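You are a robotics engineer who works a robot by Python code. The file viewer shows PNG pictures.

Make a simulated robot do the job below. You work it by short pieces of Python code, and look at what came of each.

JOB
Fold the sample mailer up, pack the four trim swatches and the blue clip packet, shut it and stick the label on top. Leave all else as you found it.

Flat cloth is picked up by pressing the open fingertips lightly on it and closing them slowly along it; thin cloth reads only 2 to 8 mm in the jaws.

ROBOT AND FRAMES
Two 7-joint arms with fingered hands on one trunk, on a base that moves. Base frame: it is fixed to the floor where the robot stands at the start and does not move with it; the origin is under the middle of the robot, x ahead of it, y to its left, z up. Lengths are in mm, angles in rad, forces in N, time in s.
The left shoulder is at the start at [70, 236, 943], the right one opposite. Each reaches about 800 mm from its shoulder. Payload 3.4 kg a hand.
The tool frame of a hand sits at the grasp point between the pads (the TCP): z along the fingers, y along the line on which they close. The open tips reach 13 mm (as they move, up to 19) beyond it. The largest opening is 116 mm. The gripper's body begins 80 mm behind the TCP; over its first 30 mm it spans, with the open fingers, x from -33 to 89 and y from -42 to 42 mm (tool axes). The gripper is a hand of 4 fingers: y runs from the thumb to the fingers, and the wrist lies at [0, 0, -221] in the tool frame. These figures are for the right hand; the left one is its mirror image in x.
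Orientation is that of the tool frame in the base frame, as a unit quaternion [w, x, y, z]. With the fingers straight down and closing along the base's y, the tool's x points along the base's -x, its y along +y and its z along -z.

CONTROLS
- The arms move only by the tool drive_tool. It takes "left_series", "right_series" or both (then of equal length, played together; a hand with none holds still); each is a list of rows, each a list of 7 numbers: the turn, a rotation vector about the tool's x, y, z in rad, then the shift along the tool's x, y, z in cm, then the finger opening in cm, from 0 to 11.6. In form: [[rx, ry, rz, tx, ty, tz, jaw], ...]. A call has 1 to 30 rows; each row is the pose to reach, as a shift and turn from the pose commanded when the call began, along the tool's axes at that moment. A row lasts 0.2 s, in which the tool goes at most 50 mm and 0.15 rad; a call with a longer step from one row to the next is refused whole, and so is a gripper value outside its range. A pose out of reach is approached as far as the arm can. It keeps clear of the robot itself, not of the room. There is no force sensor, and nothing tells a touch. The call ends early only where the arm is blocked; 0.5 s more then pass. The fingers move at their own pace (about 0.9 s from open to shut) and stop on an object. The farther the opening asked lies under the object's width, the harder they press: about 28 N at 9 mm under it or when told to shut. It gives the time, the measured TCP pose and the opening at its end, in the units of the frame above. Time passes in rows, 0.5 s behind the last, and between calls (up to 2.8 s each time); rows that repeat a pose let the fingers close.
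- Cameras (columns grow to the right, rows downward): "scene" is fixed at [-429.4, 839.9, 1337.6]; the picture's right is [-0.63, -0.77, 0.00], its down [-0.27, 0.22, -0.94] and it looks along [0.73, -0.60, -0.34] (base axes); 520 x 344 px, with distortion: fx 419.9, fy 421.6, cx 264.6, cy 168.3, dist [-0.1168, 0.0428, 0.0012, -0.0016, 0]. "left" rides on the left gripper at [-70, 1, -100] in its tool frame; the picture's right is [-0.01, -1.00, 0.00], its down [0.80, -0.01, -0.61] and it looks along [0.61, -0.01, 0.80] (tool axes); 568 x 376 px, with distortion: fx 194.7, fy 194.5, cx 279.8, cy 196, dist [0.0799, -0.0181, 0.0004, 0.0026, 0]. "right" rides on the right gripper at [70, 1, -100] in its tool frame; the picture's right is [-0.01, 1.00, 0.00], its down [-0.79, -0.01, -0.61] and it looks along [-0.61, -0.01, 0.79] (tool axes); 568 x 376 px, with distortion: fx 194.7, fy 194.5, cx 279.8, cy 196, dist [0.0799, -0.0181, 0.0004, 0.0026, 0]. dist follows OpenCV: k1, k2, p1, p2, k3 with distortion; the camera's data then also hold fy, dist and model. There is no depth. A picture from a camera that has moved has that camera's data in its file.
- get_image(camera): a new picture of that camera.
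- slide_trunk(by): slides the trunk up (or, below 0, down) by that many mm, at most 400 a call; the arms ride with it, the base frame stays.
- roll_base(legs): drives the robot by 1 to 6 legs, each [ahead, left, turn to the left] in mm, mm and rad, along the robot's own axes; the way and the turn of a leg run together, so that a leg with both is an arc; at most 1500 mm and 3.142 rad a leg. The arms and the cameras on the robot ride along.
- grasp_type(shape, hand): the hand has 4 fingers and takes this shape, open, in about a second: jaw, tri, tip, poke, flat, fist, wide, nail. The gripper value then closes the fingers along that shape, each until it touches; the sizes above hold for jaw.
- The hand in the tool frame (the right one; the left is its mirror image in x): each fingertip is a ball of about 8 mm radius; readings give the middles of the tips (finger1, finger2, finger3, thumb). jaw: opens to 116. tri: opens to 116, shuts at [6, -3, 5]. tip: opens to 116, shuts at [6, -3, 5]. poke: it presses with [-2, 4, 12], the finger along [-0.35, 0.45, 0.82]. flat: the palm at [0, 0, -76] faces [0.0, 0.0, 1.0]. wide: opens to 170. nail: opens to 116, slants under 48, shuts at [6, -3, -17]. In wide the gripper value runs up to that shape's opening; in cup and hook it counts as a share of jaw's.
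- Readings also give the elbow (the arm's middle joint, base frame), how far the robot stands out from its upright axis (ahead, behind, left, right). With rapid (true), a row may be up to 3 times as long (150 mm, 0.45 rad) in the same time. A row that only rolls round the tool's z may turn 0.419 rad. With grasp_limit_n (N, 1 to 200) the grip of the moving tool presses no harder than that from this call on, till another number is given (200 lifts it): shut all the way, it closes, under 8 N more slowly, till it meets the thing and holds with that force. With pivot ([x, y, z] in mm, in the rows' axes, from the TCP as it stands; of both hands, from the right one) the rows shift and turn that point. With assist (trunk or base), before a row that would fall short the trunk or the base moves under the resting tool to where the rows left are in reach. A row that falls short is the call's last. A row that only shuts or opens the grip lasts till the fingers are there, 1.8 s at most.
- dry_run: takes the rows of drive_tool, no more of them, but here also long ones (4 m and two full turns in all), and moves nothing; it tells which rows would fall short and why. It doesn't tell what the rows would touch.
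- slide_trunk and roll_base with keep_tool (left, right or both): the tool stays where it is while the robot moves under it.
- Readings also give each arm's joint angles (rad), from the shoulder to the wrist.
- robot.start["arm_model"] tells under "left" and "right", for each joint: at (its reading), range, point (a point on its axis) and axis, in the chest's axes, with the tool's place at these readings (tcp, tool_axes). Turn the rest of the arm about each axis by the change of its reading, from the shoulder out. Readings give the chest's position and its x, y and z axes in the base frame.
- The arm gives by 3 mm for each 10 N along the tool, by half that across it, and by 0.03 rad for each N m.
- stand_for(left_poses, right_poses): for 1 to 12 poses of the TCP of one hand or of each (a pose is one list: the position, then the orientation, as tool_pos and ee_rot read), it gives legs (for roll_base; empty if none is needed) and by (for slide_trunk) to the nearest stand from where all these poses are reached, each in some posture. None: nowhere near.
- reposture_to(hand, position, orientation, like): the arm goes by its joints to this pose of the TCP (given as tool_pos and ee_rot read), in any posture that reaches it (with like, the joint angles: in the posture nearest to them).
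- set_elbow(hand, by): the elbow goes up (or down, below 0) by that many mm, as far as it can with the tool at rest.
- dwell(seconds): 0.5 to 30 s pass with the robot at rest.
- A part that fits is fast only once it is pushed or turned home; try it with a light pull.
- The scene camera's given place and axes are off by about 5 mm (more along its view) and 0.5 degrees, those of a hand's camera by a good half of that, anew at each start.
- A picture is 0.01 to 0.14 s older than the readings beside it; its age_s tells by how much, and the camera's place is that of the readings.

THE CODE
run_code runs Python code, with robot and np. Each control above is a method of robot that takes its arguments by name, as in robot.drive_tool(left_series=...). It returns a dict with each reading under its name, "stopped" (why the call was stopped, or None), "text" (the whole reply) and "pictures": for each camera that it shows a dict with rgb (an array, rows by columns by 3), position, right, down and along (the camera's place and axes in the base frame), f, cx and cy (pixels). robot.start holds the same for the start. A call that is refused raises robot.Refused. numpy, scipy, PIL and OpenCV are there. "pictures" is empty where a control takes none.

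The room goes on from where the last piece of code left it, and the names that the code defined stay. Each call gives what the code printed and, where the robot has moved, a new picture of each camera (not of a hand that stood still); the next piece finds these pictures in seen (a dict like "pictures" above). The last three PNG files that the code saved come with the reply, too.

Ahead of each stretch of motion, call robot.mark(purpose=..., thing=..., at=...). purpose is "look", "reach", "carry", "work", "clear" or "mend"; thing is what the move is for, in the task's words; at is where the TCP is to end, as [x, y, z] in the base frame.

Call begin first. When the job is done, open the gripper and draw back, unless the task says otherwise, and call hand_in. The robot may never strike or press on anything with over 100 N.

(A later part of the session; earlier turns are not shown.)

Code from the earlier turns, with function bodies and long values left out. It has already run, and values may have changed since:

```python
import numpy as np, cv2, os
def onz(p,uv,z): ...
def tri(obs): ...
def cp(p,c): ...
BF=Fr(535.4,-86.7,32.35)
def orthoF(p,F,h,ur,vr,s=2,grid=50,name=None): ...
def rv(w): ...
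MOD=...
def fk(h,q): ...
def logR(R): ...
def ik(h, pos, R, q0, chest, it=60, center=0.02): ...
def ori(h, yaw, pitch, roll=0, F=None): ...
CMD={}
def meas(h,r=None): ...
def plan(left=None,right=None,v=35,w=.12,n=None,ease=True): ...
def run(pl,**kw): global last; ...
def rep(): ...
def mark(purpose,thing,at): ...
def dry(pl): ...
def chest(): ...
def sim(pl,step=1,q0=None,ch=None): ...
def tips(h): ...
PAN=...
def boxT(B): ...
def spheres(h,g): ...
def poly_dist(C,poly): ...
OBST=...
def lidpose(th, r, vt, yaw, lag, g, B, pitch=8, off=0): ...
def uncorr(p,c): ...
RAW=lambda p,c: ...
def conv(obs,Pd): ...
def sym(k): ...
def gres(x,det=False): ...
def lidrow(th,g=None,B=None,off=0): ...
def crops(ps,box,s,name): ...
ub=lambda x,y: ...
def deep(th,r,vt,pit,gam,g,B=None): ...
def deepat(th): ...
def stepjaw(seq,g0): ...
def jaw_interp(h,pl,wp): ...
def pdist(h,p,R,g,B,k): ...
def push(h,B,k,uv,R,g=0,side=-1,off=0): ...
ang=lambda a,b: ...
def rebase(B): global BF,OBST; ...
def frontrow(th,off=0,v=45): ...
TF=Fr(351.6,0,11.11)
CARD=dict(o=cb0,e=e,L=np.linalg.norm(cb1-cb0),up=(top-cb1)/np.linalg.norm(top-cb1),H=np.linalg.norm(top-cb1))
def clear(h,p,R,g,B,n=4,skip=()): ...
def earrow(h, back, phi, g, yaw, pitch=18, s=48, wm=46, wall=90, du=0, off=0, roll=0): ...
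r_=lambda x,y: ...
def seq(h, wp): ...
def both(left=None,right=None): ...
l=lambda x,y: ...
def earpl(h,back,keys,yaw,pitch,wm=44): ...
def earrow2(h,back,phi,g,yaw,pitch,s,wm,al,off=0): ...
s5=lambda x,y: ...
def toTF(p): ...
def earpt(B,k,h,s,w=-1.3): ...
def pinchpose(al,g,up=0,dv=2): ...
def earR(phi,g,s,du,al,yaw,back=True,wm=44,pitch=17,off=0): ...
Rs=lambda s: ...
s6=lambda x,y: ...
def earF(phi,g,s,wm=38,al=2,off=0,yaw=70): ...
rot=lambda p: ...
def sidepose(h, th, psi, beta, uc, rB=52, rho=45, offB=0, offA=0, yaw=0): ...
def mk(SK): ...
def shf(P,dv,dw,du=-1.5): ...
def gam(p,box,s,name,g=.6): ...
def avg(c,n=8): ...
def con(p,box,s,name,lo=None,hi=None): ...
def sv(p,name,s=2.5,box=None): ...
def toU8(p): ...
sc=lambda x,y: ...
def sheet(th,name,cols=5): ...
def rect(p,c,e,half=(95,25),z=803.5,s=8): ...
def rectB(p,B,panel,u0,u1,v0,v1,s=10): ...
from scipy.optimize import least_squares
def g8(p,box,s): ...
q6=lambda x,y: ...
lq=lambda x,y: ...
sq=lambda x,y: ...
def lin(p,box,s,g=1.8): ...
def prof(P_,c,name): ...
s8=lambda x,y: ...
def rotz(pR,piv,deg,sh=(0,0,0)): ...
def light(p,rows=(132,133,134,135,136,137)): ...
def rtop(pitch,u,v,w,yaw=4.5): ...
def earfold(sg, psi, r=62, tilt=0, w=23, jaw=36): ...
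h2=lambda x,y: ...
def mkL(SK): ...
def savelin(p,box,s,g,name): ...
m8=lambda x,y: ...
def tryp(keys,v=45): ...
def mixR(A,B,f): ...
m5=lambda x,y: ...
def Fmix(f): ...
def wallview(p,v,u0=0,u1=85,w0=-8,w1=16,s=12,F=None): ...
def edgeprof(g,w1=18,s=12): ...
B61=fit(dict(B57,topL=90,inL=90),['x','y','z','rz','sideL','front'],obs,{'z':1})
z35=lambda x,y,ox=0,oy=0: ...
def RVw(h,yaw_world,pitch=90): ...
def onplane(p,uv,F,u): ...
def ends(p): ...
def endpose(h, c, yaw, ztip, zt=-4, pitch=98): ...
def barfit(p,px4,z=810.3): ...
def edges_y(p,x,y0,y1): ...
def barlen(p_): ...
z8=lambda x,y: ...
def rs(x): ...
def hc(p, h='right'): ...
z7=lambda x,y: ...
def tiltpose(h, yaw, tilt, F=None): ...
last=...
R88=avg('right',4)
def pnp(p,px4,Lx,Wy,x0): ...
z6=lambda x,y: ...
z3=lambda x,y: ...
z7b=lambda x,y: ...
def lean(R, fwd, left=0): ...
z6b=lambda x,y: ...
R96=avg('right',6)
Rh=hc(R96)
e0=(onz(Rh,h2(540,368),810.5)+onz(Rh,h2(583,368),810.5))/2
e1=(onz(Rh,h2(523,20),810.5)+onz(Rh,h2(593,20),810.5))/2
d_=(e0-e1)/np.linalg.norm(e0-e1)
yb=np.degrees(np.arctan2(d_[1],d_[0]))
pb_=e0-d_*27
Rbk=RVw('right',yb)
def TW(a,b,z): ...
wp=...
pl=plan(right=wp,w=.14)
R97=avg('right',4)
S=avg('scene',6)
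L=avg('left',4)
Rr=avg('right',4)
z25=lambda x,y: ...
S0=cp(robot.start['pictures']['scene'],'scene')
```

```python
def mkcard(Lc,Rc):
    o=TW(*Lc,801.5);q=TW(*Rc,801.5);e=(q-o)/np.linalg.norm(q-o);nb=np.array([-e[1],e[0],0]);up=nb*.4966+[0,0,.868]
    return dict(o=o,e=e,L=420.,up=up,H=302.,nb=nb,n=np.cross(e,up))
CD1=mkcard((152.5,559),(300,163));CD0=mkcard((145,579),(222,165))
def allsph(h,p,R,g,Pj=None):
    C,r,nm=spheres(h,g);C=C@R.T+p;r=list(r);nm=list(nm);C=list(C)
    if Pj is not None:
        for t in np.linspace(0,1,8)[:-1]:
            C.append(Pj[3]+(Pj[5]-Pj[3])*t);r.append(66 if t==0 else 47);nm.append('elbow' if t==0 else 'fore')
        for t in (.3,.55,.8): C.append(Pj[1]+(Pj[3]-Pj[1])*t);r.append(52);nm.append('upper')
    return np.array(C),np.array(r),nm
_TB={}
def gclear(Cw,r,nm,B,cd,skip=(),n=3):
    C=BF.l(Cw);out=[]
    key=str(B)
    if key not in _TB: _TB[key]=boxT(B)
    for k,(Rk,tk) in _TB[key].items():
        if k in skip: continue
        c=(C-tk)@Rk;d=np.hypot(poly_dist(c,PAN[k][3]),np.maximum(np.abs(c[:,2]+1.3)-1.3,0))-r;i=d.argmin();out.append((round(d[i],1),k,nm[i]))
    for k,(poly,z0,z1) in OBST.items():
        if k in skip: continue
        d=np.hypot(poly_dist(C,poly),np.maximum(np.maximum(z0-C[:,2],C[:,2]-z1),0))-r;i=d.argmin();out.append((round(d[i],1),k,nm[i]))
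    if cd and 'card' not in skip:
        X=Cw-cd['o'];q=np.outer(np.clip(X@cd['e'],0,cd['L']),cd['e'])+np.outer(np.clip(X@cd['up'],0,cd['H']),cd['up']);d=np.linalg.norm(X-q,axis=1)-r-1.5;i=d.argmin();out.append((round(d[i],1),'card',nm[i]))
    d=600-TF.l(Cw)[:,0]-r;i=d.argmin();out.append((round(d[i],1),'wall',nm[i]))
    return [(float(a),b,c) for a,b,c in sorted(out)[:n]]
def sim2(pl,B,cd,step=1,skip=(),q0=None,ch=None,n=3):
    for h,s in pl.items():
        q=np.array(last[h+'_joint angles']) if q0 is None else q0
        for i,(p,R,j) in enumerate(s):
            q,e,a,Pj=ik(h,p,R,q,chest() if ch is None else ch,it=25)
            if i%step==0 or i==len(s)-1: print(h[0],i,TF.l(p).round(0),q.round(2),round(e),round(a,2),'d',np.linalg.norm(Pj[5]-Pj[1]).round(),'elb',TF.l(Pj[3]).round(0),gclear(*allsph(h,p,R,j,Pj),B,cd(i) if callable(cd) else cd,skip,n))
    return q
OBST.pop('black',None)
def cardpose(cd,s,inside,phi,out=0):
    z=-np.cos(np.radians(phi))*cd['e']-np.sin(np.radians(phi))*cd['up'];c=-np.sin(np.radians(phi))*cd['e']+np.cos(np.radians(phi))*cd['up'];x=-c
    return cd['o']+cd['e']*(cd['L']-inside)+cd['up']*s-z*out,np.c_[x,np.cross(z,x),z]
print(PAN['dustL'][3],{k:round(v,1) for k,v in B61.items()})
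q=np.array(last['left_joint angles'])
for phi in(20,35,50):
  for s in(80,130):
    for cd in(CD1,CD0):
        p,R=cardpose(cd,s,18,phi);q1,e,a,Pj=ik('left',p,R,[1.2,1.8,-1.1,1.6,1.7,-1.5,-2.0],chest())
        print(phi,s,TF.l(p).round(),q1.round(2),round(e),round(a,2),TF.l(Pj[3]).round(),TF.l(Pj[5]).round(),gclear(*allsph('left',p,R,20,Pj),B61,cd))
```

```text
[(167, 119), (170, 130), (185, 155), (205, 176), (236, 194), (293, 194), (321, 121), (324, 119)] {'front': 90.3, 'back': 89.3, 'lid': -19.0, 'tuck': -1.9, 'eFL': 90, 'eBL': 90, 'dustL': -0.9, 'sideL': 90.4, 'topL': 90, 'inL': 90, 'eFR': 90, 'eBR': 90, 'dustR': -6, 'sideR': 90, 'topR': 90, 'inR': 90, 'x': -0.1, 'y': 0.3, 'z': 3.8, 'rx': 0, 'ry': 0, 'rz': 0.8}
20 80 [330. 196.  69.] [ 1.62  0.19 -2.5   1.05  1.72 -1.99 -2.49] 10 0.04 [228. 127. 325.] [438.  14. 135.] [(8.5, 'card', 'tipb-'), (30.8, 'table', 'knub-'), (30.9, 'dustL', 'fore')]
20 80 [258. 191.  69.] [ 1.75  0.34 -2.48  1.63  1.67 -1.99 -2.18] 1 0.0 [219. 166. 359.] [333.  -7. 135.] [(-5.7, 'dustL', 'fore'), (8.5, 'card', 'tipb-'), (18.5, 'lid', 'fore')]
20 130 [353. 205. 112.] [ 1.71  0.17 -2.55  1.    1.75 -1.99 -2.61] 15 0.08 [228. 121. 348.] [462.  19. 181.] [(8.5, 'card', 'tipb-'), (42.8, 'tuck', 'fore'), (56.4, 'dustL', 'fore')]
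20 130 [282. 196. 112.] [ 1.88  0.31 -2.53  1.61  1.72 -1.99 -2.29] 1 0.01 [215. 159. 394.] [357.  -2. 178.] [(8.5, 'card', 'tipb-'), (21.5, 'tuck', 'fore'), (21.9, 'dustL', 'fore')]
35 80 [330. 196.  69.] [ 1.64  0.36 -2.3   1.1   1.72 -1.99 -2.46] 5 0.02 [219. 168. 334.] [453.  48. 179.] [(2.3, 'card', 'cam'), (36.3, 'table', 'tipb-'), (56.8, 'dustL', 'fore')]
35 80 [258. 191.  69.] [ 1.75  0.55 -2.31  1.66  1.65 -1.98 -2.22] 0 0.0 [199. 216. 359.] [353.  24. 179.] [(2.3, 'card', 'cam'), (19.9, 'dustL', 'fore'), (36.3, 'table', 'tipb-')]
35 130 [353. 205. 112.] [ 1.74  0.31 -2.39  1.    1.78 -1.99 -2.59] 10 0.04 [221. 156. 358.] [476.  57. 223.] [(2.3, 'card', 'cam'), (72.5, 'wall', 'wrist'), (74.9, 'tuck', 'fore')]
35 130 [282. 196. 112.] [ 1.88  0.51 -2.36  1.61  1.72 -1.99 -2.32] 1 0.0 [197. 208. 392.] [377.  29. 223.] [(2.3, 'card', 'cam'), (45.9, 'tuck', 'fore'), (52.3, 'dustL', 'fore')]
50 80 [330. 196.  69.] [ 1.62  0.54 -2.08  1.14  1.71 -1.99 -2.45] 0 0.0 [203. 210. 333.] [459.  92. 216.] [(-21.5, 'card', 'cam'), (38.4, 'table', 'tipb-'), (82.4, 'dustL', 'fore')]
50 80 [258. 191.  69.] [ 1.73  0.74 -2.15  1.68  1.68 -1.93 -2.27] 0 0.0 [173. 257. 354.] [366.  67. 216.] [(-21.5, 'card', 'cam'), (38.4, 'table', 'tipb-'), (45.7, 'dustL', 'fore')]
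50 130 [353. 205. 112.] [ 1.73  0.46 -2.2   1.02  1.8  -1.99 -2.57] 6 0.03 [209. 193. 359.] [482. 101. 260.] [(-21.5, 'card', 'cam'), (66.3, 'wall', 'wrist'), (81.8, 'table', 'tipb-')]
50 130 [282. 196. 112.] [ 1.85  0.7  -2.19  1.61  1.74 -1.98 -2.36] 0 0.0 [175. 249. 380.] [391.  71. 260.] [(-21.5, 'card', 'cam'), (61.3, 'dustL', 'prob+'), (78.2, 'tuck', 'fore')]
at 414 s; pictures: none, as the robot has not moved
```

```python
OT=lambda h,yaw,pitch=90,roll=180:ori(h,yaw,pitch,roll,TF)
for yaw,pit in((100,50),(90,50),(90,60),(80,55),(100,60)):
  for p in(TW(370,120,905),TW(460,265,818)):
    R=OT('left',yaw,pit);q1,e,a,Pj=ik('left',p,R,[1.6,0.8,-2.0,1.3,1.7,-1.7,0.5],chest())
    print(yaw,pit,TF.l(p).round(),q1.round(2),round(e),round(a,2),TF.l(Pj[1]).round(),TF.l(Pj[3]).round(),TF.l(Pj[5]).round(),gclear(*allsph('left',p,R,35,Pj),B61,CD1),gclear(*allsph('left',p,R,35,Pj),B61,CD0,n=1))
Rw=OT('right',10.5);pw=TW(469,-532,812)
wr=[(TW(208,-400,845),CMD['right'][1],35,14),(TW(300,-478,862),OT('right',5),35,42),(TW(420,-528,860),Rw,35,42),(pw+[0,0,34],Rw,35,30)]
wl=[(TW(215,185,985),OT('left',45,84),30,40),(TW(300,130,975),OT('left',75,68),30,40),(TW(368,120,915),OT('left',95,54),30,35)]
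pl=plan(left=wl,right=wr,w=.135);sim2(pl,B61,CD1,1,n=2);dry(pl)
```

```text
100 50 [370. 120. 103.] [ 1.8   0.47 -2.08  1.52  1.52 -1.82  1.14] 0 0.0 [-45.  91. 334.] [206. 194. 380.] [395. -20. 273.] [(25.4, 'tuck', 'fore'), (45.1, 'card', 'tipb-'), (68.3, 'dustL', 'fore')] [(25.4, 'tuck', 'fore')]
100 50 [460. 265.  16.] [ 1.34  0.5  -1.68  0.83  0.97 -1.66  0.59] 0 0.0 [-45.  91. 334.] [202. 196. 274.] [485. 125. 186.] [(-7.7, 'table', 'tipc+'), (12.7, 'card', 'fore'), (63.3, 'dustL', 'fore')] [(-12.1, 'card', 'fore')]
90 50 [370. 120. 103.] [ 1.82  0.52 -2.08  1.65  1.42 -1.79  1.06] 0 0.0 [-45.  91. 334.] [200. 206. 382.] [370. -22. 273.] [(12.0, 'tuck', 'fore'), (40.2, 'card', 'tipb-'), (55.7, 'dustL', 'fore')] [(12.0, 'tuck', 'fore')]
90 50 [460. 265.  16.] [ 1.34  0.61 -1.68  1.06  0.91 -1.62  0.54] 0 0.0 [-45.  91. 334.] [188. 226. 277.] [460. 123. 186.] [(-7.7, 'table', 'tipc+'), (10.5, 'card', 'fore'), (73.8, 'dustL', 'fore')] [(-25.4, 'card', 'fore')]
90 60 [370. 120. 103.] [ 1.78  0.66 -1.96  1.7   1.43 -1.74  1.  ] 0 0.0 [-45.  91. 334.] [184. 238. 373.] [370.   9. 295.] [(28.1, 'tuck', 'fore'), (38.2, 'card', 'tipb-'), (72.2, 'dustL', 'fore')] [(28.1, 'tuck', 'fore')]
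90 60 [460. 265.  16.] [ 1.35  0.69 -1.63  1.08  1.03 -1.55  0.47] 0 0.0 [-45.  91. 334.] [178. 243. 284.] [460. 154. 208.] [(-6.5, 'card', 'fore'), (-5.5, 'table', 'tipc+'), (78.4, 'wall', 'knub+')] [(-33.4, 'card', 'fore')]
80 55 [370. 120. 103.] [ 1.8   0.65 -2.    1.78  1.32 -1.75  0.93] 0 0.0 [-45.  91. 334.] [185. 236. 375.] [348.  -5. 284.] [(5.8, 'tuck', 'fore'), (34.8, 'card', 'tipb-'), (49.7, 'dustL', 'fore')] [(5.8, 'tuck', 'fore')]
80 55 [460. 265.  16.] [ 1.32  0.75 -1.62  1.23  0.9  -1.54  0.42] 0 0.0 [-45.  91. 334.] [168. 256. 279.] [438. 140. 197.] [(-6.7, 'table', 'tipc+'), (1.8, 'card', 'fore'), (80.6, 'wall', 'knub+')] [(-27.4, 'card', 'fore')]
100 60 [370. 120. 103.] [ 1.78  0.62 -1.98  1.6   1.51 -1.76  1.11] 0 0.0 [-45.  91. 334.] [190. 228. 374.] [389.  11. 295.] [(42.8, 'tuck', 'fore'), (43.2, 'card', 'tipb-'), (81.5, 'table', 'tipc+')] [(42.8, 'tuck', 'fore')]
100 60 [460. 265.  16.] [ 1.36  0.6  -1.64  0.92  1.09 -1.59  0.55] 0 0.0 [-45.  91. 334.] [191. 222. 283.] [479. 156. 208.] [(-7.9, 'card', 'fore'), (-5.5, 'table', 'tipc+'), (68.8, 'wall', 'wrist')] [(-41.5, 'card', 'fore')]
l 0 [179. 265. 159.] [ 1.06  2.   -0.99  2.33  1.78 -1.5  -0.77] 0 0.0 d 283.0 elb [-117.  350.  392.] [(117.2, 'card', 'tipb+'), (129.7, 'dustL', 'knuc+')]
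l 1 [190. 231. 171.] [ 0.92  1.93 -0.79  2.38  1.8  -1.51 -0.49] 0 0.0 d 269.0 elb [-95. 354. 397.] [(94.0, 'dustL', 'knuc+'), (122.9, 'card', 'tipb+')]
l 2 [202. 203. 180.] [ 0.74  1.83 -0.54  2.4   1.78 -1.56 -0.22] 0 0.0 d 263.0 elb [-65. 359. 392.] [(62.9, 'dustL', 'knuc+'), (123.8, 'card', 'tipb+')]
l 3 [218. 182. 183.] [ 0.59  1.6  -0.33  2.4   1.67 -1.74  0.04] 0 0.0 d 265.0 elb [-23. 364. 349.] [(40.4, 'dustL', 'knuc+'), (113.1, 'lid', 'knuc+')]
l 4 [235. 166. 182.] [ 1.06  1.4  -0.78  2.38  1.54 -1.89  0.26] 0 0.0 d 270.0 elb [ 23. 357. 319.] [(26.9, 'dustL', 'knuc+'), (97.0, 'lid', 'knuc+')]
l 5 [254. 152. 180.] [ 1.46  1.29 -1.22  2.33  1.5  -1.9   0.45] 0 0.0 d 282.0 elb [ 56. 346. 332.] [(30.6, 'dustL', 'proc+'), (62.0, 'lid', 'cam')]
l 6 [273. 140. 178.] [ 1.75  1.17 -1.57  2.26  1.5  -1.85  0.63] 0 0.0 d 300.0 elb [ 85. 332. 358.] [(14.6, 'dustL', 'cam'), (29.4, 'lid', 'cam')]
l 7 [294. 131. 174.] [ 1.91  1.04 -1.79  2.17  1.51 -1.81  0.78] 0 0.0 d 322.0 elb [109. 313. 383.] [(3.2, 'dustL', 'cam'), (10.3, 'lid', 'cam')]
l 8 [315. 127. 167.] [ 1.97  0.9  -1.91  2.05  1.51 -1.79  0.89] 0 0.0 d 350.0 elb [134. 289. 400.] [(13.5, 'dustL', 'proc-'), (18.1, 'tuck', 'wrist')]
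l 9 [336. 123. 149.] [ 1.95  0.76 -1.99  1.9   1.51 -1.78  0.98] 0 0.0 d 382.0 elb [160. 261. 404.] [(10.4, 'tuck', 'wrist'), (37.0, 'dustL', 'knuc-')]
l 10 [357. 121. 126.] [ 1.88  0.62 -2.03  1.73  1.5  -1.79  1.06] 0 0.0 d 418.0 elb [184. 230. 395.] [(18.8, 'tuck', 'fore'), (42.9, 'card', 'tipb+')]
l 11 [368. 120. 113.] [ 1.84  0.56 -2.05  1.63  1.49 -1.79  1.08] 0 0.0 d 438.0 elb [195. 214. 387.] [(25.8, 'tuck', 'fore'), (44.4, 'card', 'tipb-')]
r 0 [ 205. -400.   18.] [ 1.25  1.37 -1.62  2.39  1.26 -1.37 -0.52] 0 0.0 d 267.0 elb [  35. -643.  308.] [(5.2, 'table', 'tipc+'), (56.2, 'dustR', 'palm')]
r 1 [ 206. -400.   32.] [ 1.19  1.38 -1.5   2.4   1.29 -1.42 -0.53] 0 0.0 d 264.0 elb [  32. -644.  307.] [(19.2, 'table', 'tipc+'), (53.4, 'dustR', 'palm')]
r 2 [ 208. -400.   42.] [ 1.16  1.38 -1.43  2.41  1.32 -1.45 -0.53] 0 0.0 d 262.0 elb [  31. -645.  307.] [(29.6, 'table', 'tipc+'), (53.3, 'dustR', 'palm')]
r 3 [ 221. -413.   50.] [ 1.15  1.39 -1.38  2.36  1.36 -1.46 -0.62] 0 0.0 d 275.0 elb [  28. -646.  309.] [(37.3, 'table', 'tipc+'), (64.1, 'dustR', 'prob+')]
r 4 [ 254. -443.   56.] [ 1.16  1.4  -1.34  2.22  1.41 -1.47 -0.8 ] 0 0.0 d 309.0 elb [  29. -646.  311.] [(43.7, 'table', 'tipc+'), (90.2, 'dustR', 'proc+')]
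r 5 [ 291. -473.   60.] [ 1.18  1.35 -1.32  2.04  1.44 -1.49 -0.97] 0 0.0 d 351.0 elb [  39. -642.  309.] [(47.1, 'table', 'tipc+'), (105.8, 'label', 'midb+')]
r 6 [ 326. -491.   60.] [ 1.22  1.28 -1.34  1.87  1.45 -1.5  -1.09] 0 0.0 d 389.0 elb [  58. -635.  306.] [(47.2, 'table', 'tipc+'), (76.4, 'label', 'midb+')]
r 7 [ 363. -509.   59.] [ 1.27  1.19 -1.37  1.67  1.45 -1.51 -1.23] 0 0.0 d 430.0 elb [  82. -624.  303.] [(46.8, 'table', 'tipc+'), (51.7, 'label', 'knub+')]
r 8 [ 399. -523.   59.] [ 1.32  1.08 -1.4   1.46  1.46 -1.51 -1.36] 0 0.0 d 468.0 elb [ 108. -609.  302.] [(43.0, 'label', 'knub+'), (46.0, 'table', 'tipc+')]
r 9 [ 431. -530.   57.] [ 1.35  0.97 -1.43  1.26  1.47 -1.5  -1.46] 0 0.0 d 500.0 elb [ 133. -590.  301.] [(34.5, 'disp', 'knub+'), (44.2, 'table', 'tipc+')]
r 10 [ 457. -532.   49.] [ 1.36  0.85 -1.43  1.06  1.46 -1.49 -1.55] 0 0.0 d 527.0 elb [ 155. -567.  298.] [(28.4, 'disp', 'knub+'), (36.3, 'table', 'tipc+')]
r 11 [ 469. -532.   44.] [ 1.36  0.79 -1.43  0.96  1.45 -1.48 -1.59] 0 0.0 d 539.0 elb [ 166. -554.  295.] [(25.9, 'disp', 'knub+'), (31.3, 'table', 'tipc+')]
rows 12 every row is in reach
at 414 s; pictures: scene
```

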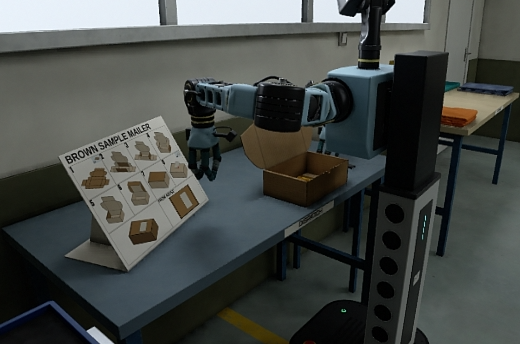

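```python
wl=[(TW(232,205,985),OT('left',30,88),30,42),(TW(305,150,990),OT('left',52,82),30,42),(TW(365,126,962),OT('left',82,68),30,42),(TW(388,128,918),OT('left',98,55),30,35)]
pl=plan(left=wl,right=wr,w=.14);sim2({'left':pl['left']},B61,CD1,1,n=3)
```

```text
l 0 [186. 264. 161.] [ 1.04  1.96 -0.97  2.3   1.78 -1.52 -0.79] 0 0.0 d 290.0 elb [-108.  353.  389.] [(113.3, 'card', 'tipb+'), (127.8, 'dustL', 'knuc+'), (147.6, 'table', 'tipc-')]
l 1 [209. 231. 176.] [ 0.89  1.82 -0.73  2.29  1.78 -1.59 -0.57] 0 0.0 d 292.0 elb [-70. 361. 381.] [(89.1, 'dustL', 'knuc+'), (110.5, 'card', 'tipb+'), (162.1, 'lid', 'knuc+')]
l 2 [234. 203. 183.] [ 0.82  1.6  -0.58  2.26  1.7  -1.74 -0.36] 0 0.0 d 301.0 elb [-22. 365. 345.] [(59.4, 'dustL', 'knuc+'), (101.4, 'card', 'tipb+'), (132.3, 'lid', 'knuc+')]
l 3 [261. 180. 186.] [ 1.1   1.4  -0.83  2.21  1.6  -1.84 -0.13] 0 0.0 d 312.0 elb [ 24. 357. 321.] [(46.1, 'dustL', 'knuc+'), (86.0, 'card', 'tipb+'), (110.7, 'lid', 'knuc+')]
l 4 [288. 160. 188.] [ 1.43  1.28 -1.17  2.14  1.57 -1.83  0.06] 0 0.0 d 328.0 elb [ 58. 346. 331.] [(56.3, 'dustL', 'cam'), (70.7, 'card', 'tipb+'), (84.6, 'tuck', 'cam')]
l 5 [309. 148. 188.] [ 1.66  1.2  -1.44  2.08  1.56 -1.79  0.23] 0 0.0 d 344.0 elb [ 80. 335. 350.] [(46.7, 'dustL', 'cam'), (57.2, 'tuck', 'cam'), (60.9, 'card', 'tipb+')]
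l 6 [326. 140. 185.] [ 1.81  1.1  -1.63  2.02  1.55 -1.76  0.38] 0 0.0 d 357.0 elb [101. 321. 368.] [(40.1, 'tuck', 'cam'), (42.3, 'dustL', 'cam'), (50.1, 'lid', 'cam')]
l 7 [341. 134. 178.] [ 1.88  1.   -1.75  1.95  1.53 -1.74  0.53] 0 0.0 d 372.0 elb [120. 305. 382.] [(39.4, 'tuck', 'cam'), (46.7, 'dustL', 'cam'), (48.9, 'lid', 'cam')]
l 8 [355. 129. 169.] [ 1.9   0.9  -1.83  1.88  1.52 -1.73  0.67] 0 0.0 d 387.0 elb [138. 288. 390.] [(47.1, 'card', 'tipb+'), (51.0, 'dustL', 'knuc-'), (54.4, 'tuck', 'cam')]
l 9 [366. 126. 159.] [ 1.9   0.81 -1.88  1.8   1.51 -1.74  0.81] 0 0.0 d 404.0 elb [155. 270. 393.] [(45.9, 'card', 'tipb+'), (51.5, 'tuck', 'wrist'), (61.2, 'dustL', 'knuc-')]
l 10 [376. 125. 145.] [ 1.88  0.7  -1.95  1.7   1.5  -1.76  0.91] 0 0.0 d 425.0 elb [174. 246. 394.] [(43.5, 'card', 'tipb-'), (49.4, 'tuck', 'fore'), (77.1, 'dustL', 'knuc-')]
l 11 [384. 127. 126.] [ 1.84  0.59 -2.    1.57  1.5  -1.78  1.  ] 0 0.0 d 448.0 elb [191. 222. 387.] [(38.5, 'card', 'tipb-'), (47.3, 'tuck', 'fore'), (92.6, 'dustL', 'knub-')]
l 12 [388. 128. 116.] [ 1.81  0.54 -2.02  1.51  1.49 -1.8   1.03] 0 0.0 d 461.0 elb [199. 210. 381.] [(36.6, 'card', 'tipb-'), (44.6, 'tuck', 'fore'), (90.6, 'dustL', 'fore')]
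at 414 s; pictures: none, as the robot has not moved
```

```python
mark('reach','white trim swatch (right hand); silver trim swatch behind the card (left hand)',pw+[0,0,34])
if dry(pl): r=run(pl,grasp_limit_n=200)
L98=avg('left',6);R98=avg('right',6);S98=avg('scene',4)
savelin(L98,(0,0,568,376),2,1.5,'l.png');savelin(R98,(0,0,568,376),2,1.5,'r.png');sv(S98,'s.png',2)
print(TF.l(last['left_elbow']),TF.l(last['right_elbow']),chest())
```

```text
rows 13 every row is in reach
t 418.1
left F [272.  240.  115.3] err [ 2.  -2.  -0.7] rot [ 0.004  0.001 -0.006] gap 29.2 q [ 1.59  0.61 -1.71  1.52  1.27 -1.97  1.  ] elb [ 78. 334. 335.]
right F [ 353.5 -417.    42.7] err [ 2.5  1.  -1.3] rot [0.004 0.006 0.003] gap 35.8 q [ 1.53  0.79 -1.76  0.97  1.67 -1.38 -1.58] elb [  54. -444.  323.]
[195.83856022 220.39362135 334.9       ] [ 172.01974591 -557.90266805  323.1       ] [ 272.3     -165.9     1136.2        0.19616]
at 418 s; pictures: scene, right, left, l.png, r.png, s.png
```

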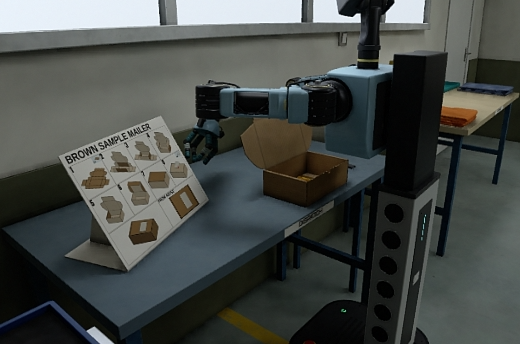

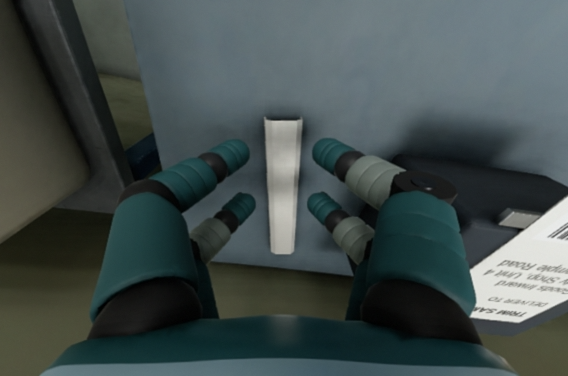

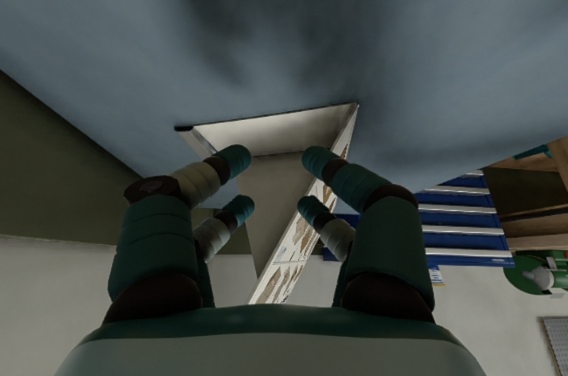

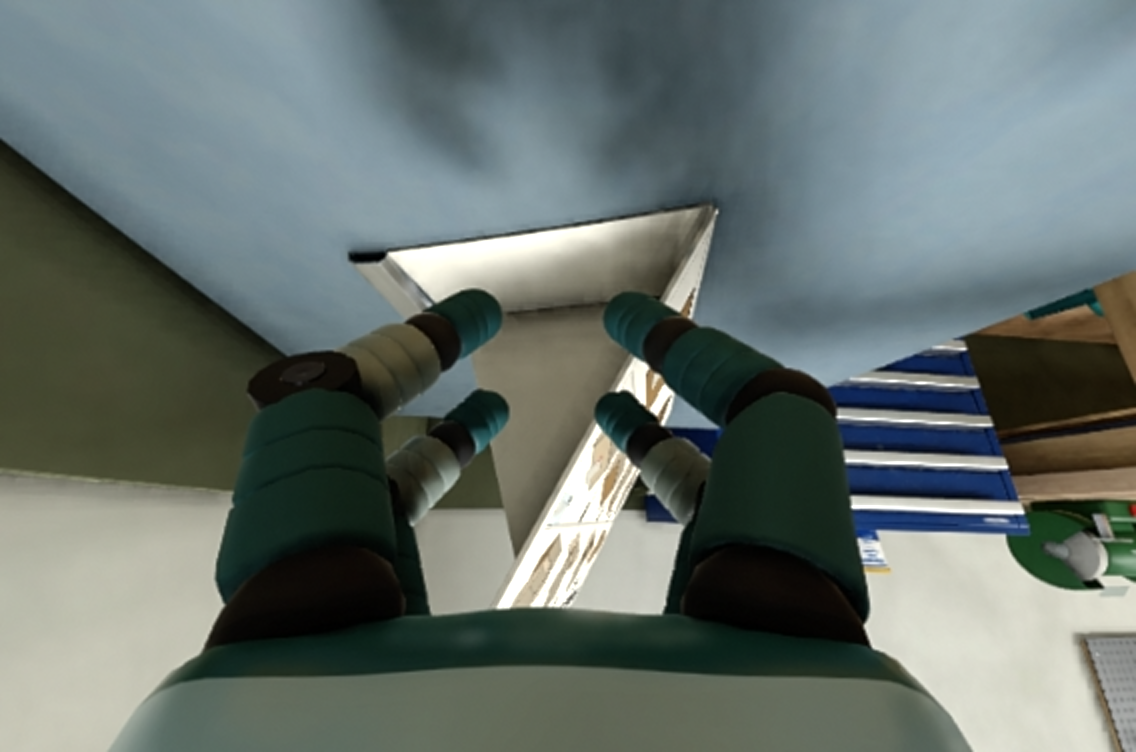

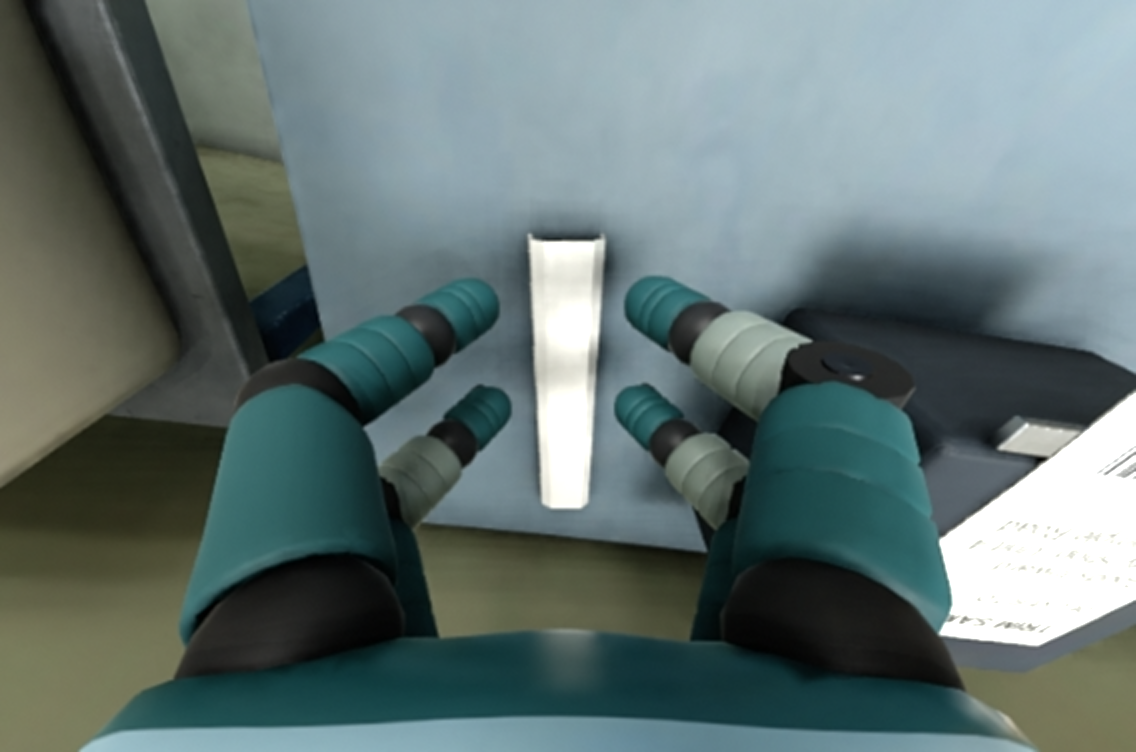

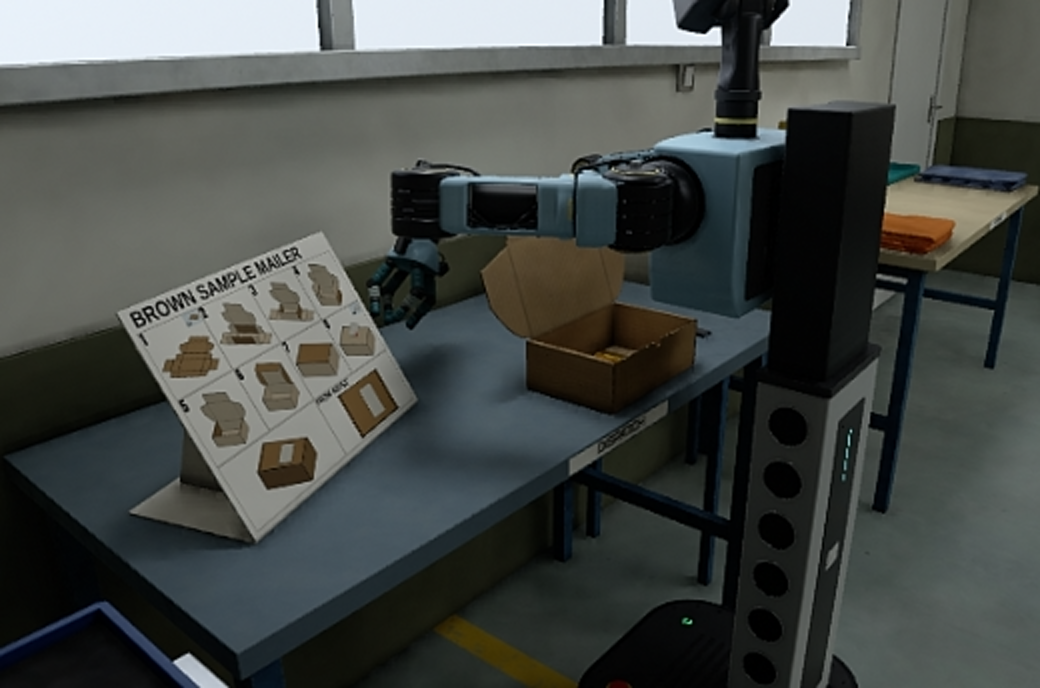

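```python
savelin(L98,(160,105,240,175),12,1.2,'a.png')
zz=lambda x,y,x0,y0,s:np.array([x0+(x+.5)/s-.5,y0+(y+.5)/s-.5])
print('plate corners',toTF(onz(L98,h2(714,205),803)),toTF(onz(L98,h2(386,252),804)),'bar end',toTF(onz(L98,h2(349,254),801)),toTF(onz(L98,h2(355,261),811)),toTF(onz(L98,h2(382,259),811)),'bar dir',toTF(onz(L98,h2(403,318),811)),'strut',toTF(onz(L98,h2(505,313),804)),toTF(onz(L98,h2(605,303),804)))
c_,y_=barfit(hc(R98),[h2(536,240),h2(546,508),h2(597,241),h2(585,509)]);print(toTF(c_),y_-TF.a)
orthoF(toU8(dict(L98,rgb=np.clip(L98['rgb']*1.3,0,255))),TF,5,(280,560),(140,460),s=3,grid=20,name='b.png')
savelin(R98,(380,150,568,350),5,.9,'c.png')
```

```text
plate corners [299.4 164.8   1. ] [479.6 230.2   2. ] bar end [504.5 240.9  -1. ] [497.  232.7   9. ] [480.3 227.6   9. ] bar dir [485.3 303.    9. ] strut [406.2 293.7   2. ] [330.6 265.9   2. ]
centre [ 958.2 -411.7  810.3] yaw 21.3 len 143.4 top width 19.9
[ 515.9 -520.9    8.3] 10.204131352660433
at 418 s; pictures: a.png, b.png, c.png
```

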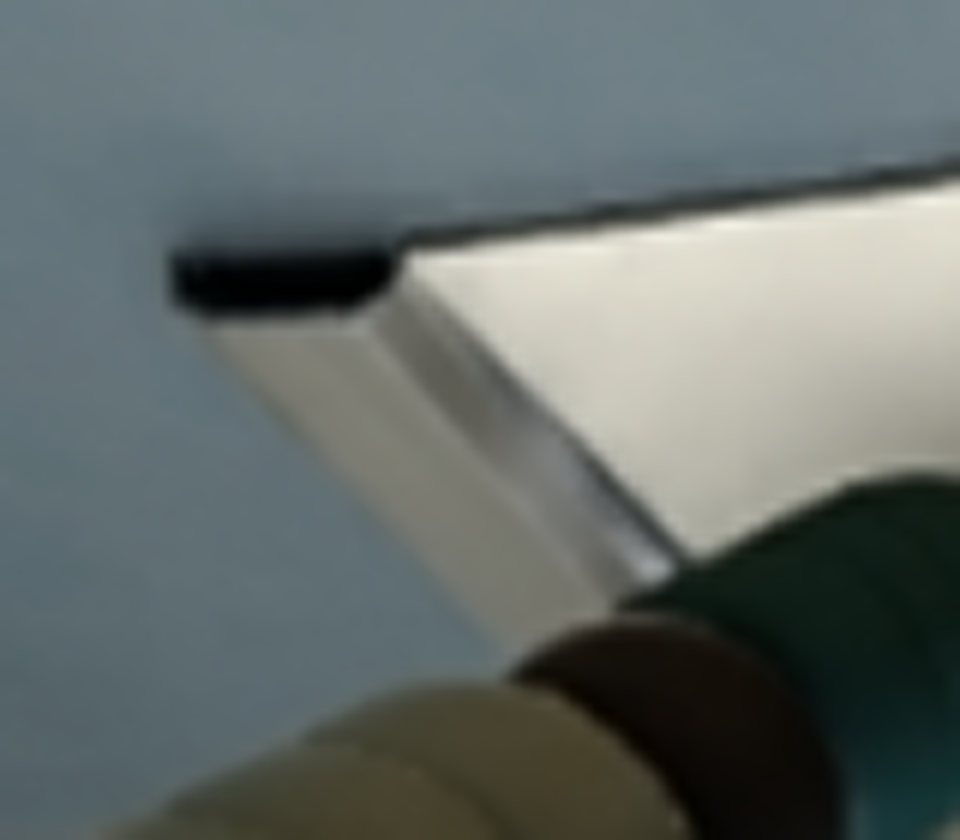

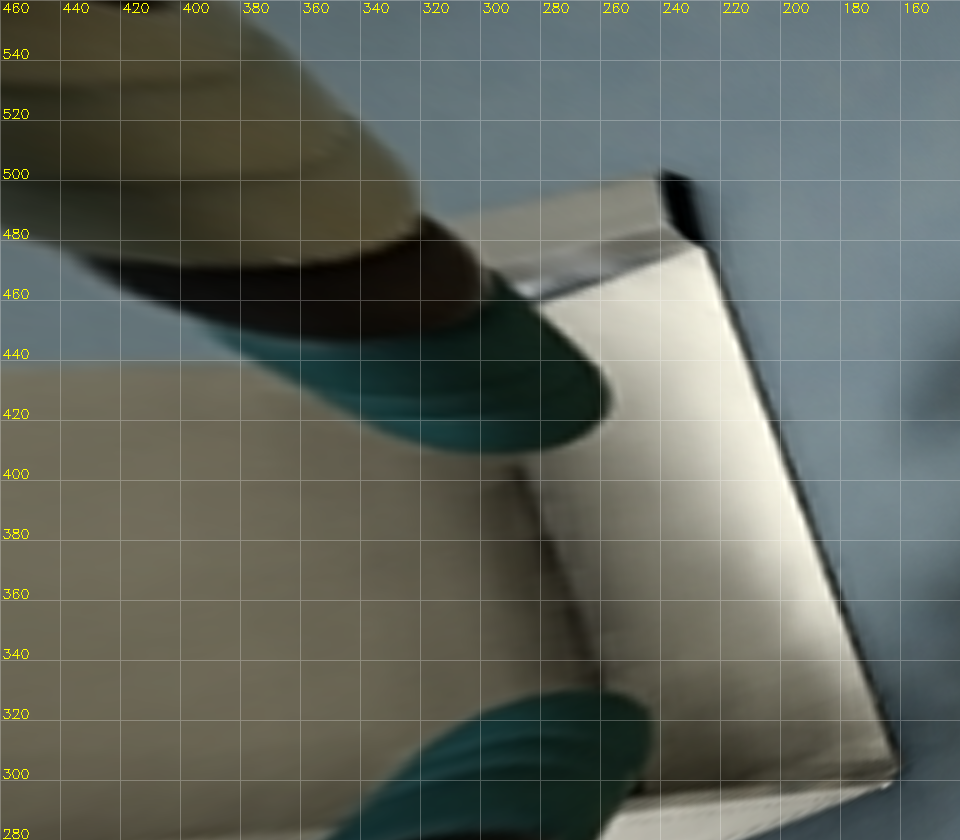

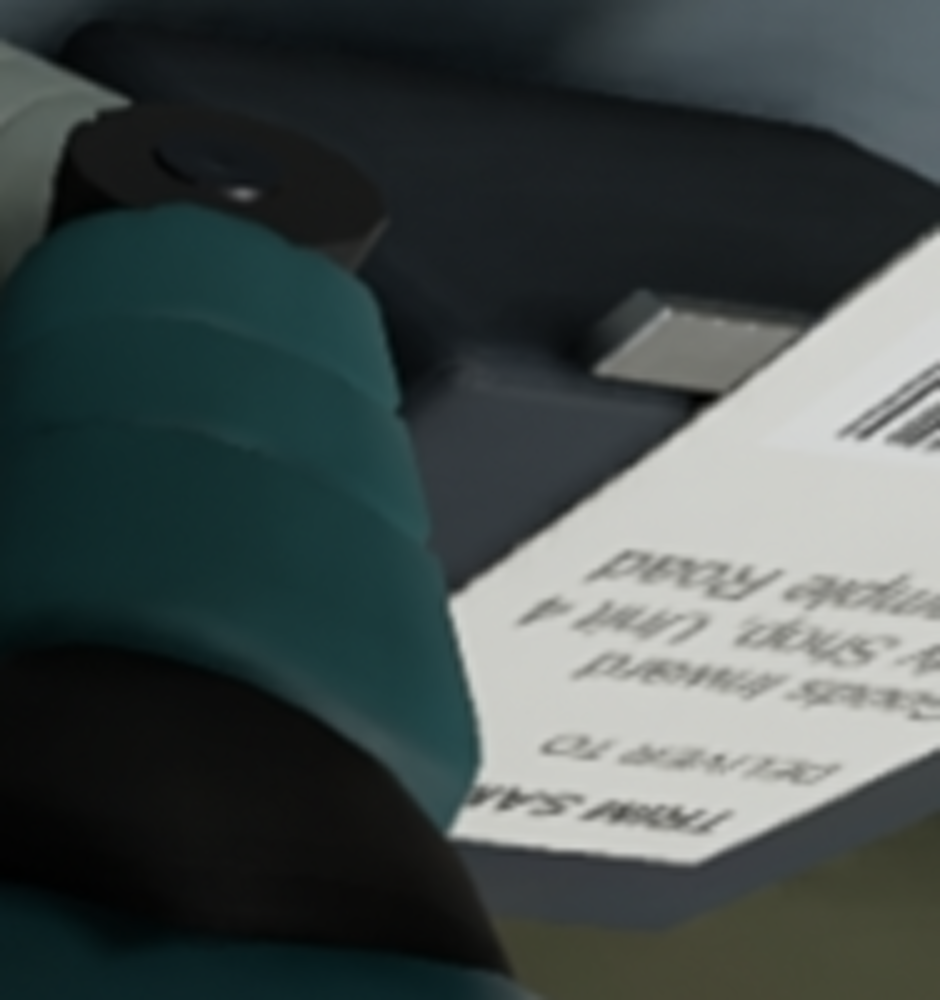

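```python
CD1=mkcard((152.5,558.5),(299.4,164.8))
def pairpose(h,a,b,z,yaw,pitch,left=0):
    # pose that puts the middle of the camera-side pair of tips at a,b,z
    R=OT(h,yaw,pitch)
    if left: R=rv(TF.R@np.array([-np.radians(left),0,0]))@R
    return TW(a,b,z)-R@np.array([19 if h=='right' else -19,0,5]),R
def ikel(h,p,R,q0,ch,elz):
    # posture with the elbow as near as possible to the height elz
    m=MOD[h];Rc=rv(np.array([0,0,ch[3]]));pc=Rc.T@(p-ch[:3]);Rt=Rc.T@R
    def f(q):
        pp_,Rr,P,A=fk(h,q);return np.r_[pc-pp_,300*logR(Rt@Rr.T),.05*(P[3][2]+ch[2]-elz)]
    s=least_squares(f,np.clip(q0,m['rng'][:,0]+.021,m['rng'][:,1]-.021),bounds=(m['rng'][:,0]+.02,m['rng'][:,1]-.02));pp_,Rr,P,A=fk(h,s.x)
    return s.x,np.linalg.norm(s.fun[:6]),P@Rc.T+ch[:3]
q=np.array(last['left_joint angles'])
for yaw in(90,100):
  for pit in(38,45,52):
    p,R=pairpose('left',496,259,810,yaw,pit)
    for elz in(1040,1080,1120):
        q1,e,Pj=ikel('left',p,R,q,chest(),elz)
        print(yaw,pit,q1.round(2),round(e),'d',np.linalg.norm(Pj[5]-Pj[1]).round(),TF.l(Pj[3]).round(),gclear(*allsph('left',p,R,35,Pj),B61,CD1,skip=('table',)))
    C,r_,nm=allsph('left',p,R,35);print([(n_,round(c[2]-801-x)) for c,x,n_ in zip(C,r_,nm) if c[2]-801-x<25 and n_[-1]!='-'])
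```

```text
90 38 [ 1.17  0.33 -1.31  0.65  0.39 -1.66  0.36] 0 d 565.0 [207. 154. 238.] [(19.8, 'dustL', 'fore'), (37.8, 'card', 'fore'), (42.4, 'wall', 'knuc+')]
90 38 [ 1.4   0.31 -2.01  0.65  1.03 -1.54  0.51] 0 d 565.0 [220. 150. 278.] [(35.4, 'dustL', 'elbow'), (42.4, 'wall', 'knuc+'), (43.2, 'card', 'fore')]
90 38 [ 1.54  0.2  -2.55  0.65  1.53 -1.38  0.56] 0 d 565.0 [228. 129. 303.] [(42.4, 'wall', 'knuc+'), (42.7, 'dustL', 'elbow'), (54.1, 'card', 'fore')]
[('tipc+', 1), ('disc+', 6), ('disc+', 11), ('midc+', 16), ('midc+', 22), ('cam', 13)]
90 45 [ 1.15  0.39 -1.19  0.72  0.41 -1.66  0.31] 0 d 560.0 [202. 171. 238.] [(25.0, 'card', 'fore'), (36.3, 'dustL', 'elbow'), (42.4, 'wall', 'knuc+')]
90 45 [ 1.38  0.41 -1.8   0.72  0.95 -1.54  0.45] 0 d 560.0 [213. 174. 278.] [(27.8, 'card', 'fore'), (42.4, 'wall', 'knuc+'), (53.3, 'dustL', 'fore')]
90 45 [ 1.59  0.27 -2.5   0.72  1.57 -1.33  0.52] 0 d 560.0 [226. 148. 318.] [(36.9, 'card', 'fore'), (42.4, 'wall', 'knuc+'), (62.8, 'dustL', 'fore')]
[('tipc+', 1), ('disc+', 7), ('disc+', 13), ('midc+', 18), ('midc+', 25)]
90 52 [ 1.14  0.44 -1.08  0.76  0.45 -1.65  0.25] 0 d 557.0 [198. 183. 238.] [(9.1, 'card', 'fore'), (42.4, 'wall', 'knuc+'), (48.9, 'dustL', 'elbow')]
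90 52 [ 1.36  0.48 -1.67  0.76  0.95 -1.53  0.39] 0 d 557.0 [207. 191. 278.] [(9.1, 'card', 'fore'), (42.4, 'wall', 'knuc+'), (67.8, 'dustL', 'fore')]
90 52 [ 1.58  0.39 -2.28  0.76  1.47 -1.35  0.46] 0 d 557.0 [219. 175. 318.] [(15.8, 'card', 'fore'), (42.4, 'wall', 'knuc+'), (78.3, 'dustL', 'fore')]
[('tipc+', 1), ('disc+', 8), ('disc+', 14), ('midc+', 20), ('tipb+', 24)]
100 38 [ 1.27  0.11 -1.56  0.2   0.67 -1.57  0.39] 11 d 580.0 [221.  92. 254.] [(-12.5, 'dustL', 'elbow'), (23.1, 'wall', 'wrist'), (26.7, 'lid', 'elbow')]
100 38 [ 1.28  0.11 -1.6   0.2   0.7  -1.57  0.39] 11 d 580.0 [221.  92. 254.] [(-12.4, 'dustL', 'elbow'), (23.1, 'wall', 'wrist'), (26.8, 'lid', 'elbow')]
100 38 [ 1.28  0.11 -1.62  0.2   0.73 -1.57  0.4 ] 11 d 580.0 [221.  93. 254.] [(-12.4, 'dustL', 'elbow'), (23.1, 'wall', 'wrist'), (26.9, 'lid', 'elbow')]
[('tipc+', 1), ('disc+', 6), ('disc+', 11), ('midc+', 16), ('midc+', 22), ('cam', 13)]
100 45 [ 1.25  0.13 -1.04  0.21  0.27 -1.56  0.31] 4 d 580.0 [222. 103. 262.] [(-3.6, 'dustL', 'elbow'), (26.6, 'wall', 'wrist'), (37.4, 'lid', 'elbow')]
100 45 [ 1.3   0.14 -1.56  0.2   0.79 -1.53  0.35] 4 d 580.0 [223. 102. 262.] [(-3.4, 'dustL', 'elbow'), (26.6, 'wall', 'wrist'), (36.5, 'lid', 'elbow')]
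100 45 [ 1.39  0.12 -2.38  0.23  1.59 -1.46  0.39] 4 d 580.0 [223. 105. 265.] [(0.1, 'dustL', 'elbow'), (26.6, 'wall', 'wrist'), (39.9, 'lid', 'elbow')]
[('tipc+', 1), ('disc+', 7), ('disc+', 13), ('midc+', 18), ('midc+', 25)]
100 52 [ 1.14  0.07  0.03  0.36 -0.66 -1.57  0.11] 0 d 578.0 [218. 112. 247.] [(-9.7, 'dustL', 'elbow'), (30.4, 'wall', 'wrist'), (31.7, 'card', 'fore')]
100 52 [ 1.4   0.25 -1.97  0.35  1.3  -1.48  0.38] 0 d 578.0 [223. 132. 278.] [(23.5, 'dustL', 'elbow'), (27.1, 'card', 'fore'), (30.4, 'wall', 'wrist')]
100 52 [ 1.49  0.19 -2.55  0.37  1.85 -1.39  0.39] 0 d 578.0 [226. 126. 290.] [(29.0, 'card', 'fore'), (29.8, 'dustL', 'elbow'), (30.4, 'wall', 'wrist')]
[('tipc+', 1), ('disc+', 8), ('disc+', 14), ('midc+', 20), ('tipb+', 24)]
at 418 s; pictures: none, as the robot has not moved
```

```python
pw=c_-44*np.array([np.cos(np.radians(y_)),np.sin(np.radians(y_)),0])-TF.R@[1.5,.6,0];pw[2]=812;Rw=RVw('right',y_)
wl=[(*pairpose('left',452,135,875,94,47),35,34),(*pairpose('left',480,205,843,92,44),35,34),(*pairpose('left',485,264,826,92,44),35,24)]
pl=plan(left=wl,right=[(pw+[0,0,8],Rw,35,10),(pw,Rw,35,5)])
sim2({'left':pl['left']},B61,CD1,1,n=3)
mark('reach','silver trim swatch (left hand) and white trim swatch (right hand)',wl[-1][0])
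if dry(pl): r=run(pl)
def tipsT(h):
    p,R=meas(h);X=np.array(last[h+'_fingertips'])@R.T+p;return np.c_[TF.l(X)[:,:2],X[:,2]].round(1)
print(tipsT('left'),tipsT('right'),TF.l(last['left_elbow']))
L99=avg('left',6);R99=avg('right',4)
savelin(L99,(140,40,420,260),4,1.3,'l.png')
```

```text
l 0 [405. 128. 111.] [ 1.74  0.51 -1.97  1.42  1.42 -1.83  0.98] 0 0.0 d 475.0 elb [208. 200. 366.] [(38.1, 'card', 'tipb-'), (49.5, 'tuck', 'fore'), (87.4, 'table', 'tipc-')]
l 1 [435. 135.  99.] [ 1.69  0.4  -1.99  1.23  1.36 -1.81  0.88] 0 0.0 d 504.0 elb [218. 174. 354.] [(50.3, 'card', 'tipb-'), (51.6, 'tuck', 'fore'), (75.6, 'table', 'tipc-')]
l 2 [453. 148.  88.] [ 1.62  0.36 -1.97  1.11  1.26 -1.8   0.79] 0 0.0 d 521.0 elb [223. 162. 337.] [(53.0, 'tuck', 'fore'), (54.9, 'card', 'midb-'), (63.7, 'table', 'tipc-')]
l 3 [465. 171.  76.] [ 1.55  0.37 -1.92  1.03  1.16 -1.78  0.71] 0 0.0 d 531.0 elb [222. 165. 321.] [(48.2, 'card', 'knub-'), (51.0, 'table', 'tipc-'), (64.1, 'dustL', 'fore')]
l 4 [476. 200.  64.] [ 1.49  0.39 -1.85  0.95  1.05 -1.74  0.63] 0 0.0 d 540.0 elb [219. 170. 305.] [(38.8, 'table', 'tipc-'), (49.4, 'card', 'knub-'), (57.0, 'dustL', 'fore')]
l 5 [481. 224.  55.] [ 1.44  0.41 -1.79  0.9   0.96 -1.72  0.57] 0 0.0 d 545.0 elb [216. 175. 293.] [(30.1, 'table', 'tipc+'), (54.6, 'dustL', 'fore'), (55.4, 'wall', 'knuc+')]
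l 6 [485. 245.  48.] [ 1.4   0.44 -1.73  0.86  0.9  -1.69  0.52] 0 0.0 d 549.0 elb [212. 180. 285.] [(23.2, 'table', 'tipc+'), (45.6, 'card', 'fore'), (52.2, 'wall', 'knuc+')]
l 7 [486. 265.  43.] [ 1.36  0.46 -1.68  0.83  0.85 -1.66  0.48] 0 0.0 d 551.0 elb [209. 187. 278.] [(18.0, 'table', 'tipc+'), (30.5, 'card', 'fore'), (51.3, 'wall', 'knuc+')]
l 8 [485. 274.  41.] [ 1.35  0.48 -1.65  0.83  0.81 -1.66  0.47] 0 0.0 d 551.0 elb [206. 191. 275.] [(16.3, 'table', 'tipc+'), (22.5, 'card', 'fore'), (52.2, 'wall', 'knuc+')]
rows 9 every row is in reach
t 420.4
left F [368.8 385.6  38.1] err [ 2.1 -2.  -3. ] rot [-0.003  0.002  0.003] gap 34.3 q [ 1.5   0.44 -2.    0.83  1.12 -1.56  0.53] elb [ 94. 297. 301.]
right F [ 355.9 -413.9   12.7] err [2.7 1.4 2.7] rot [-0.002  0.     0.   ] gap 35.1 q [ 1.47  0.76 -1.74  0.93  1.66 -1.33 -1.57] elb [  55. -436.  304.]
[[513.  262.7 823. ]
 [511.2 289.1 850.5]
 [460.  287.4 849.9]
 [460.8 261.  822.8]] [[ 450.7 -507.2  810. ]
 [ 488.3 -499.4  809.7]
 [ 496.9 -549.3  810.2]
 [ 460.  -557.2  810.4]] [211.81385122 183.42241529 300.8       ]
at 420 s; pictures: scene, right, left, l.png
```

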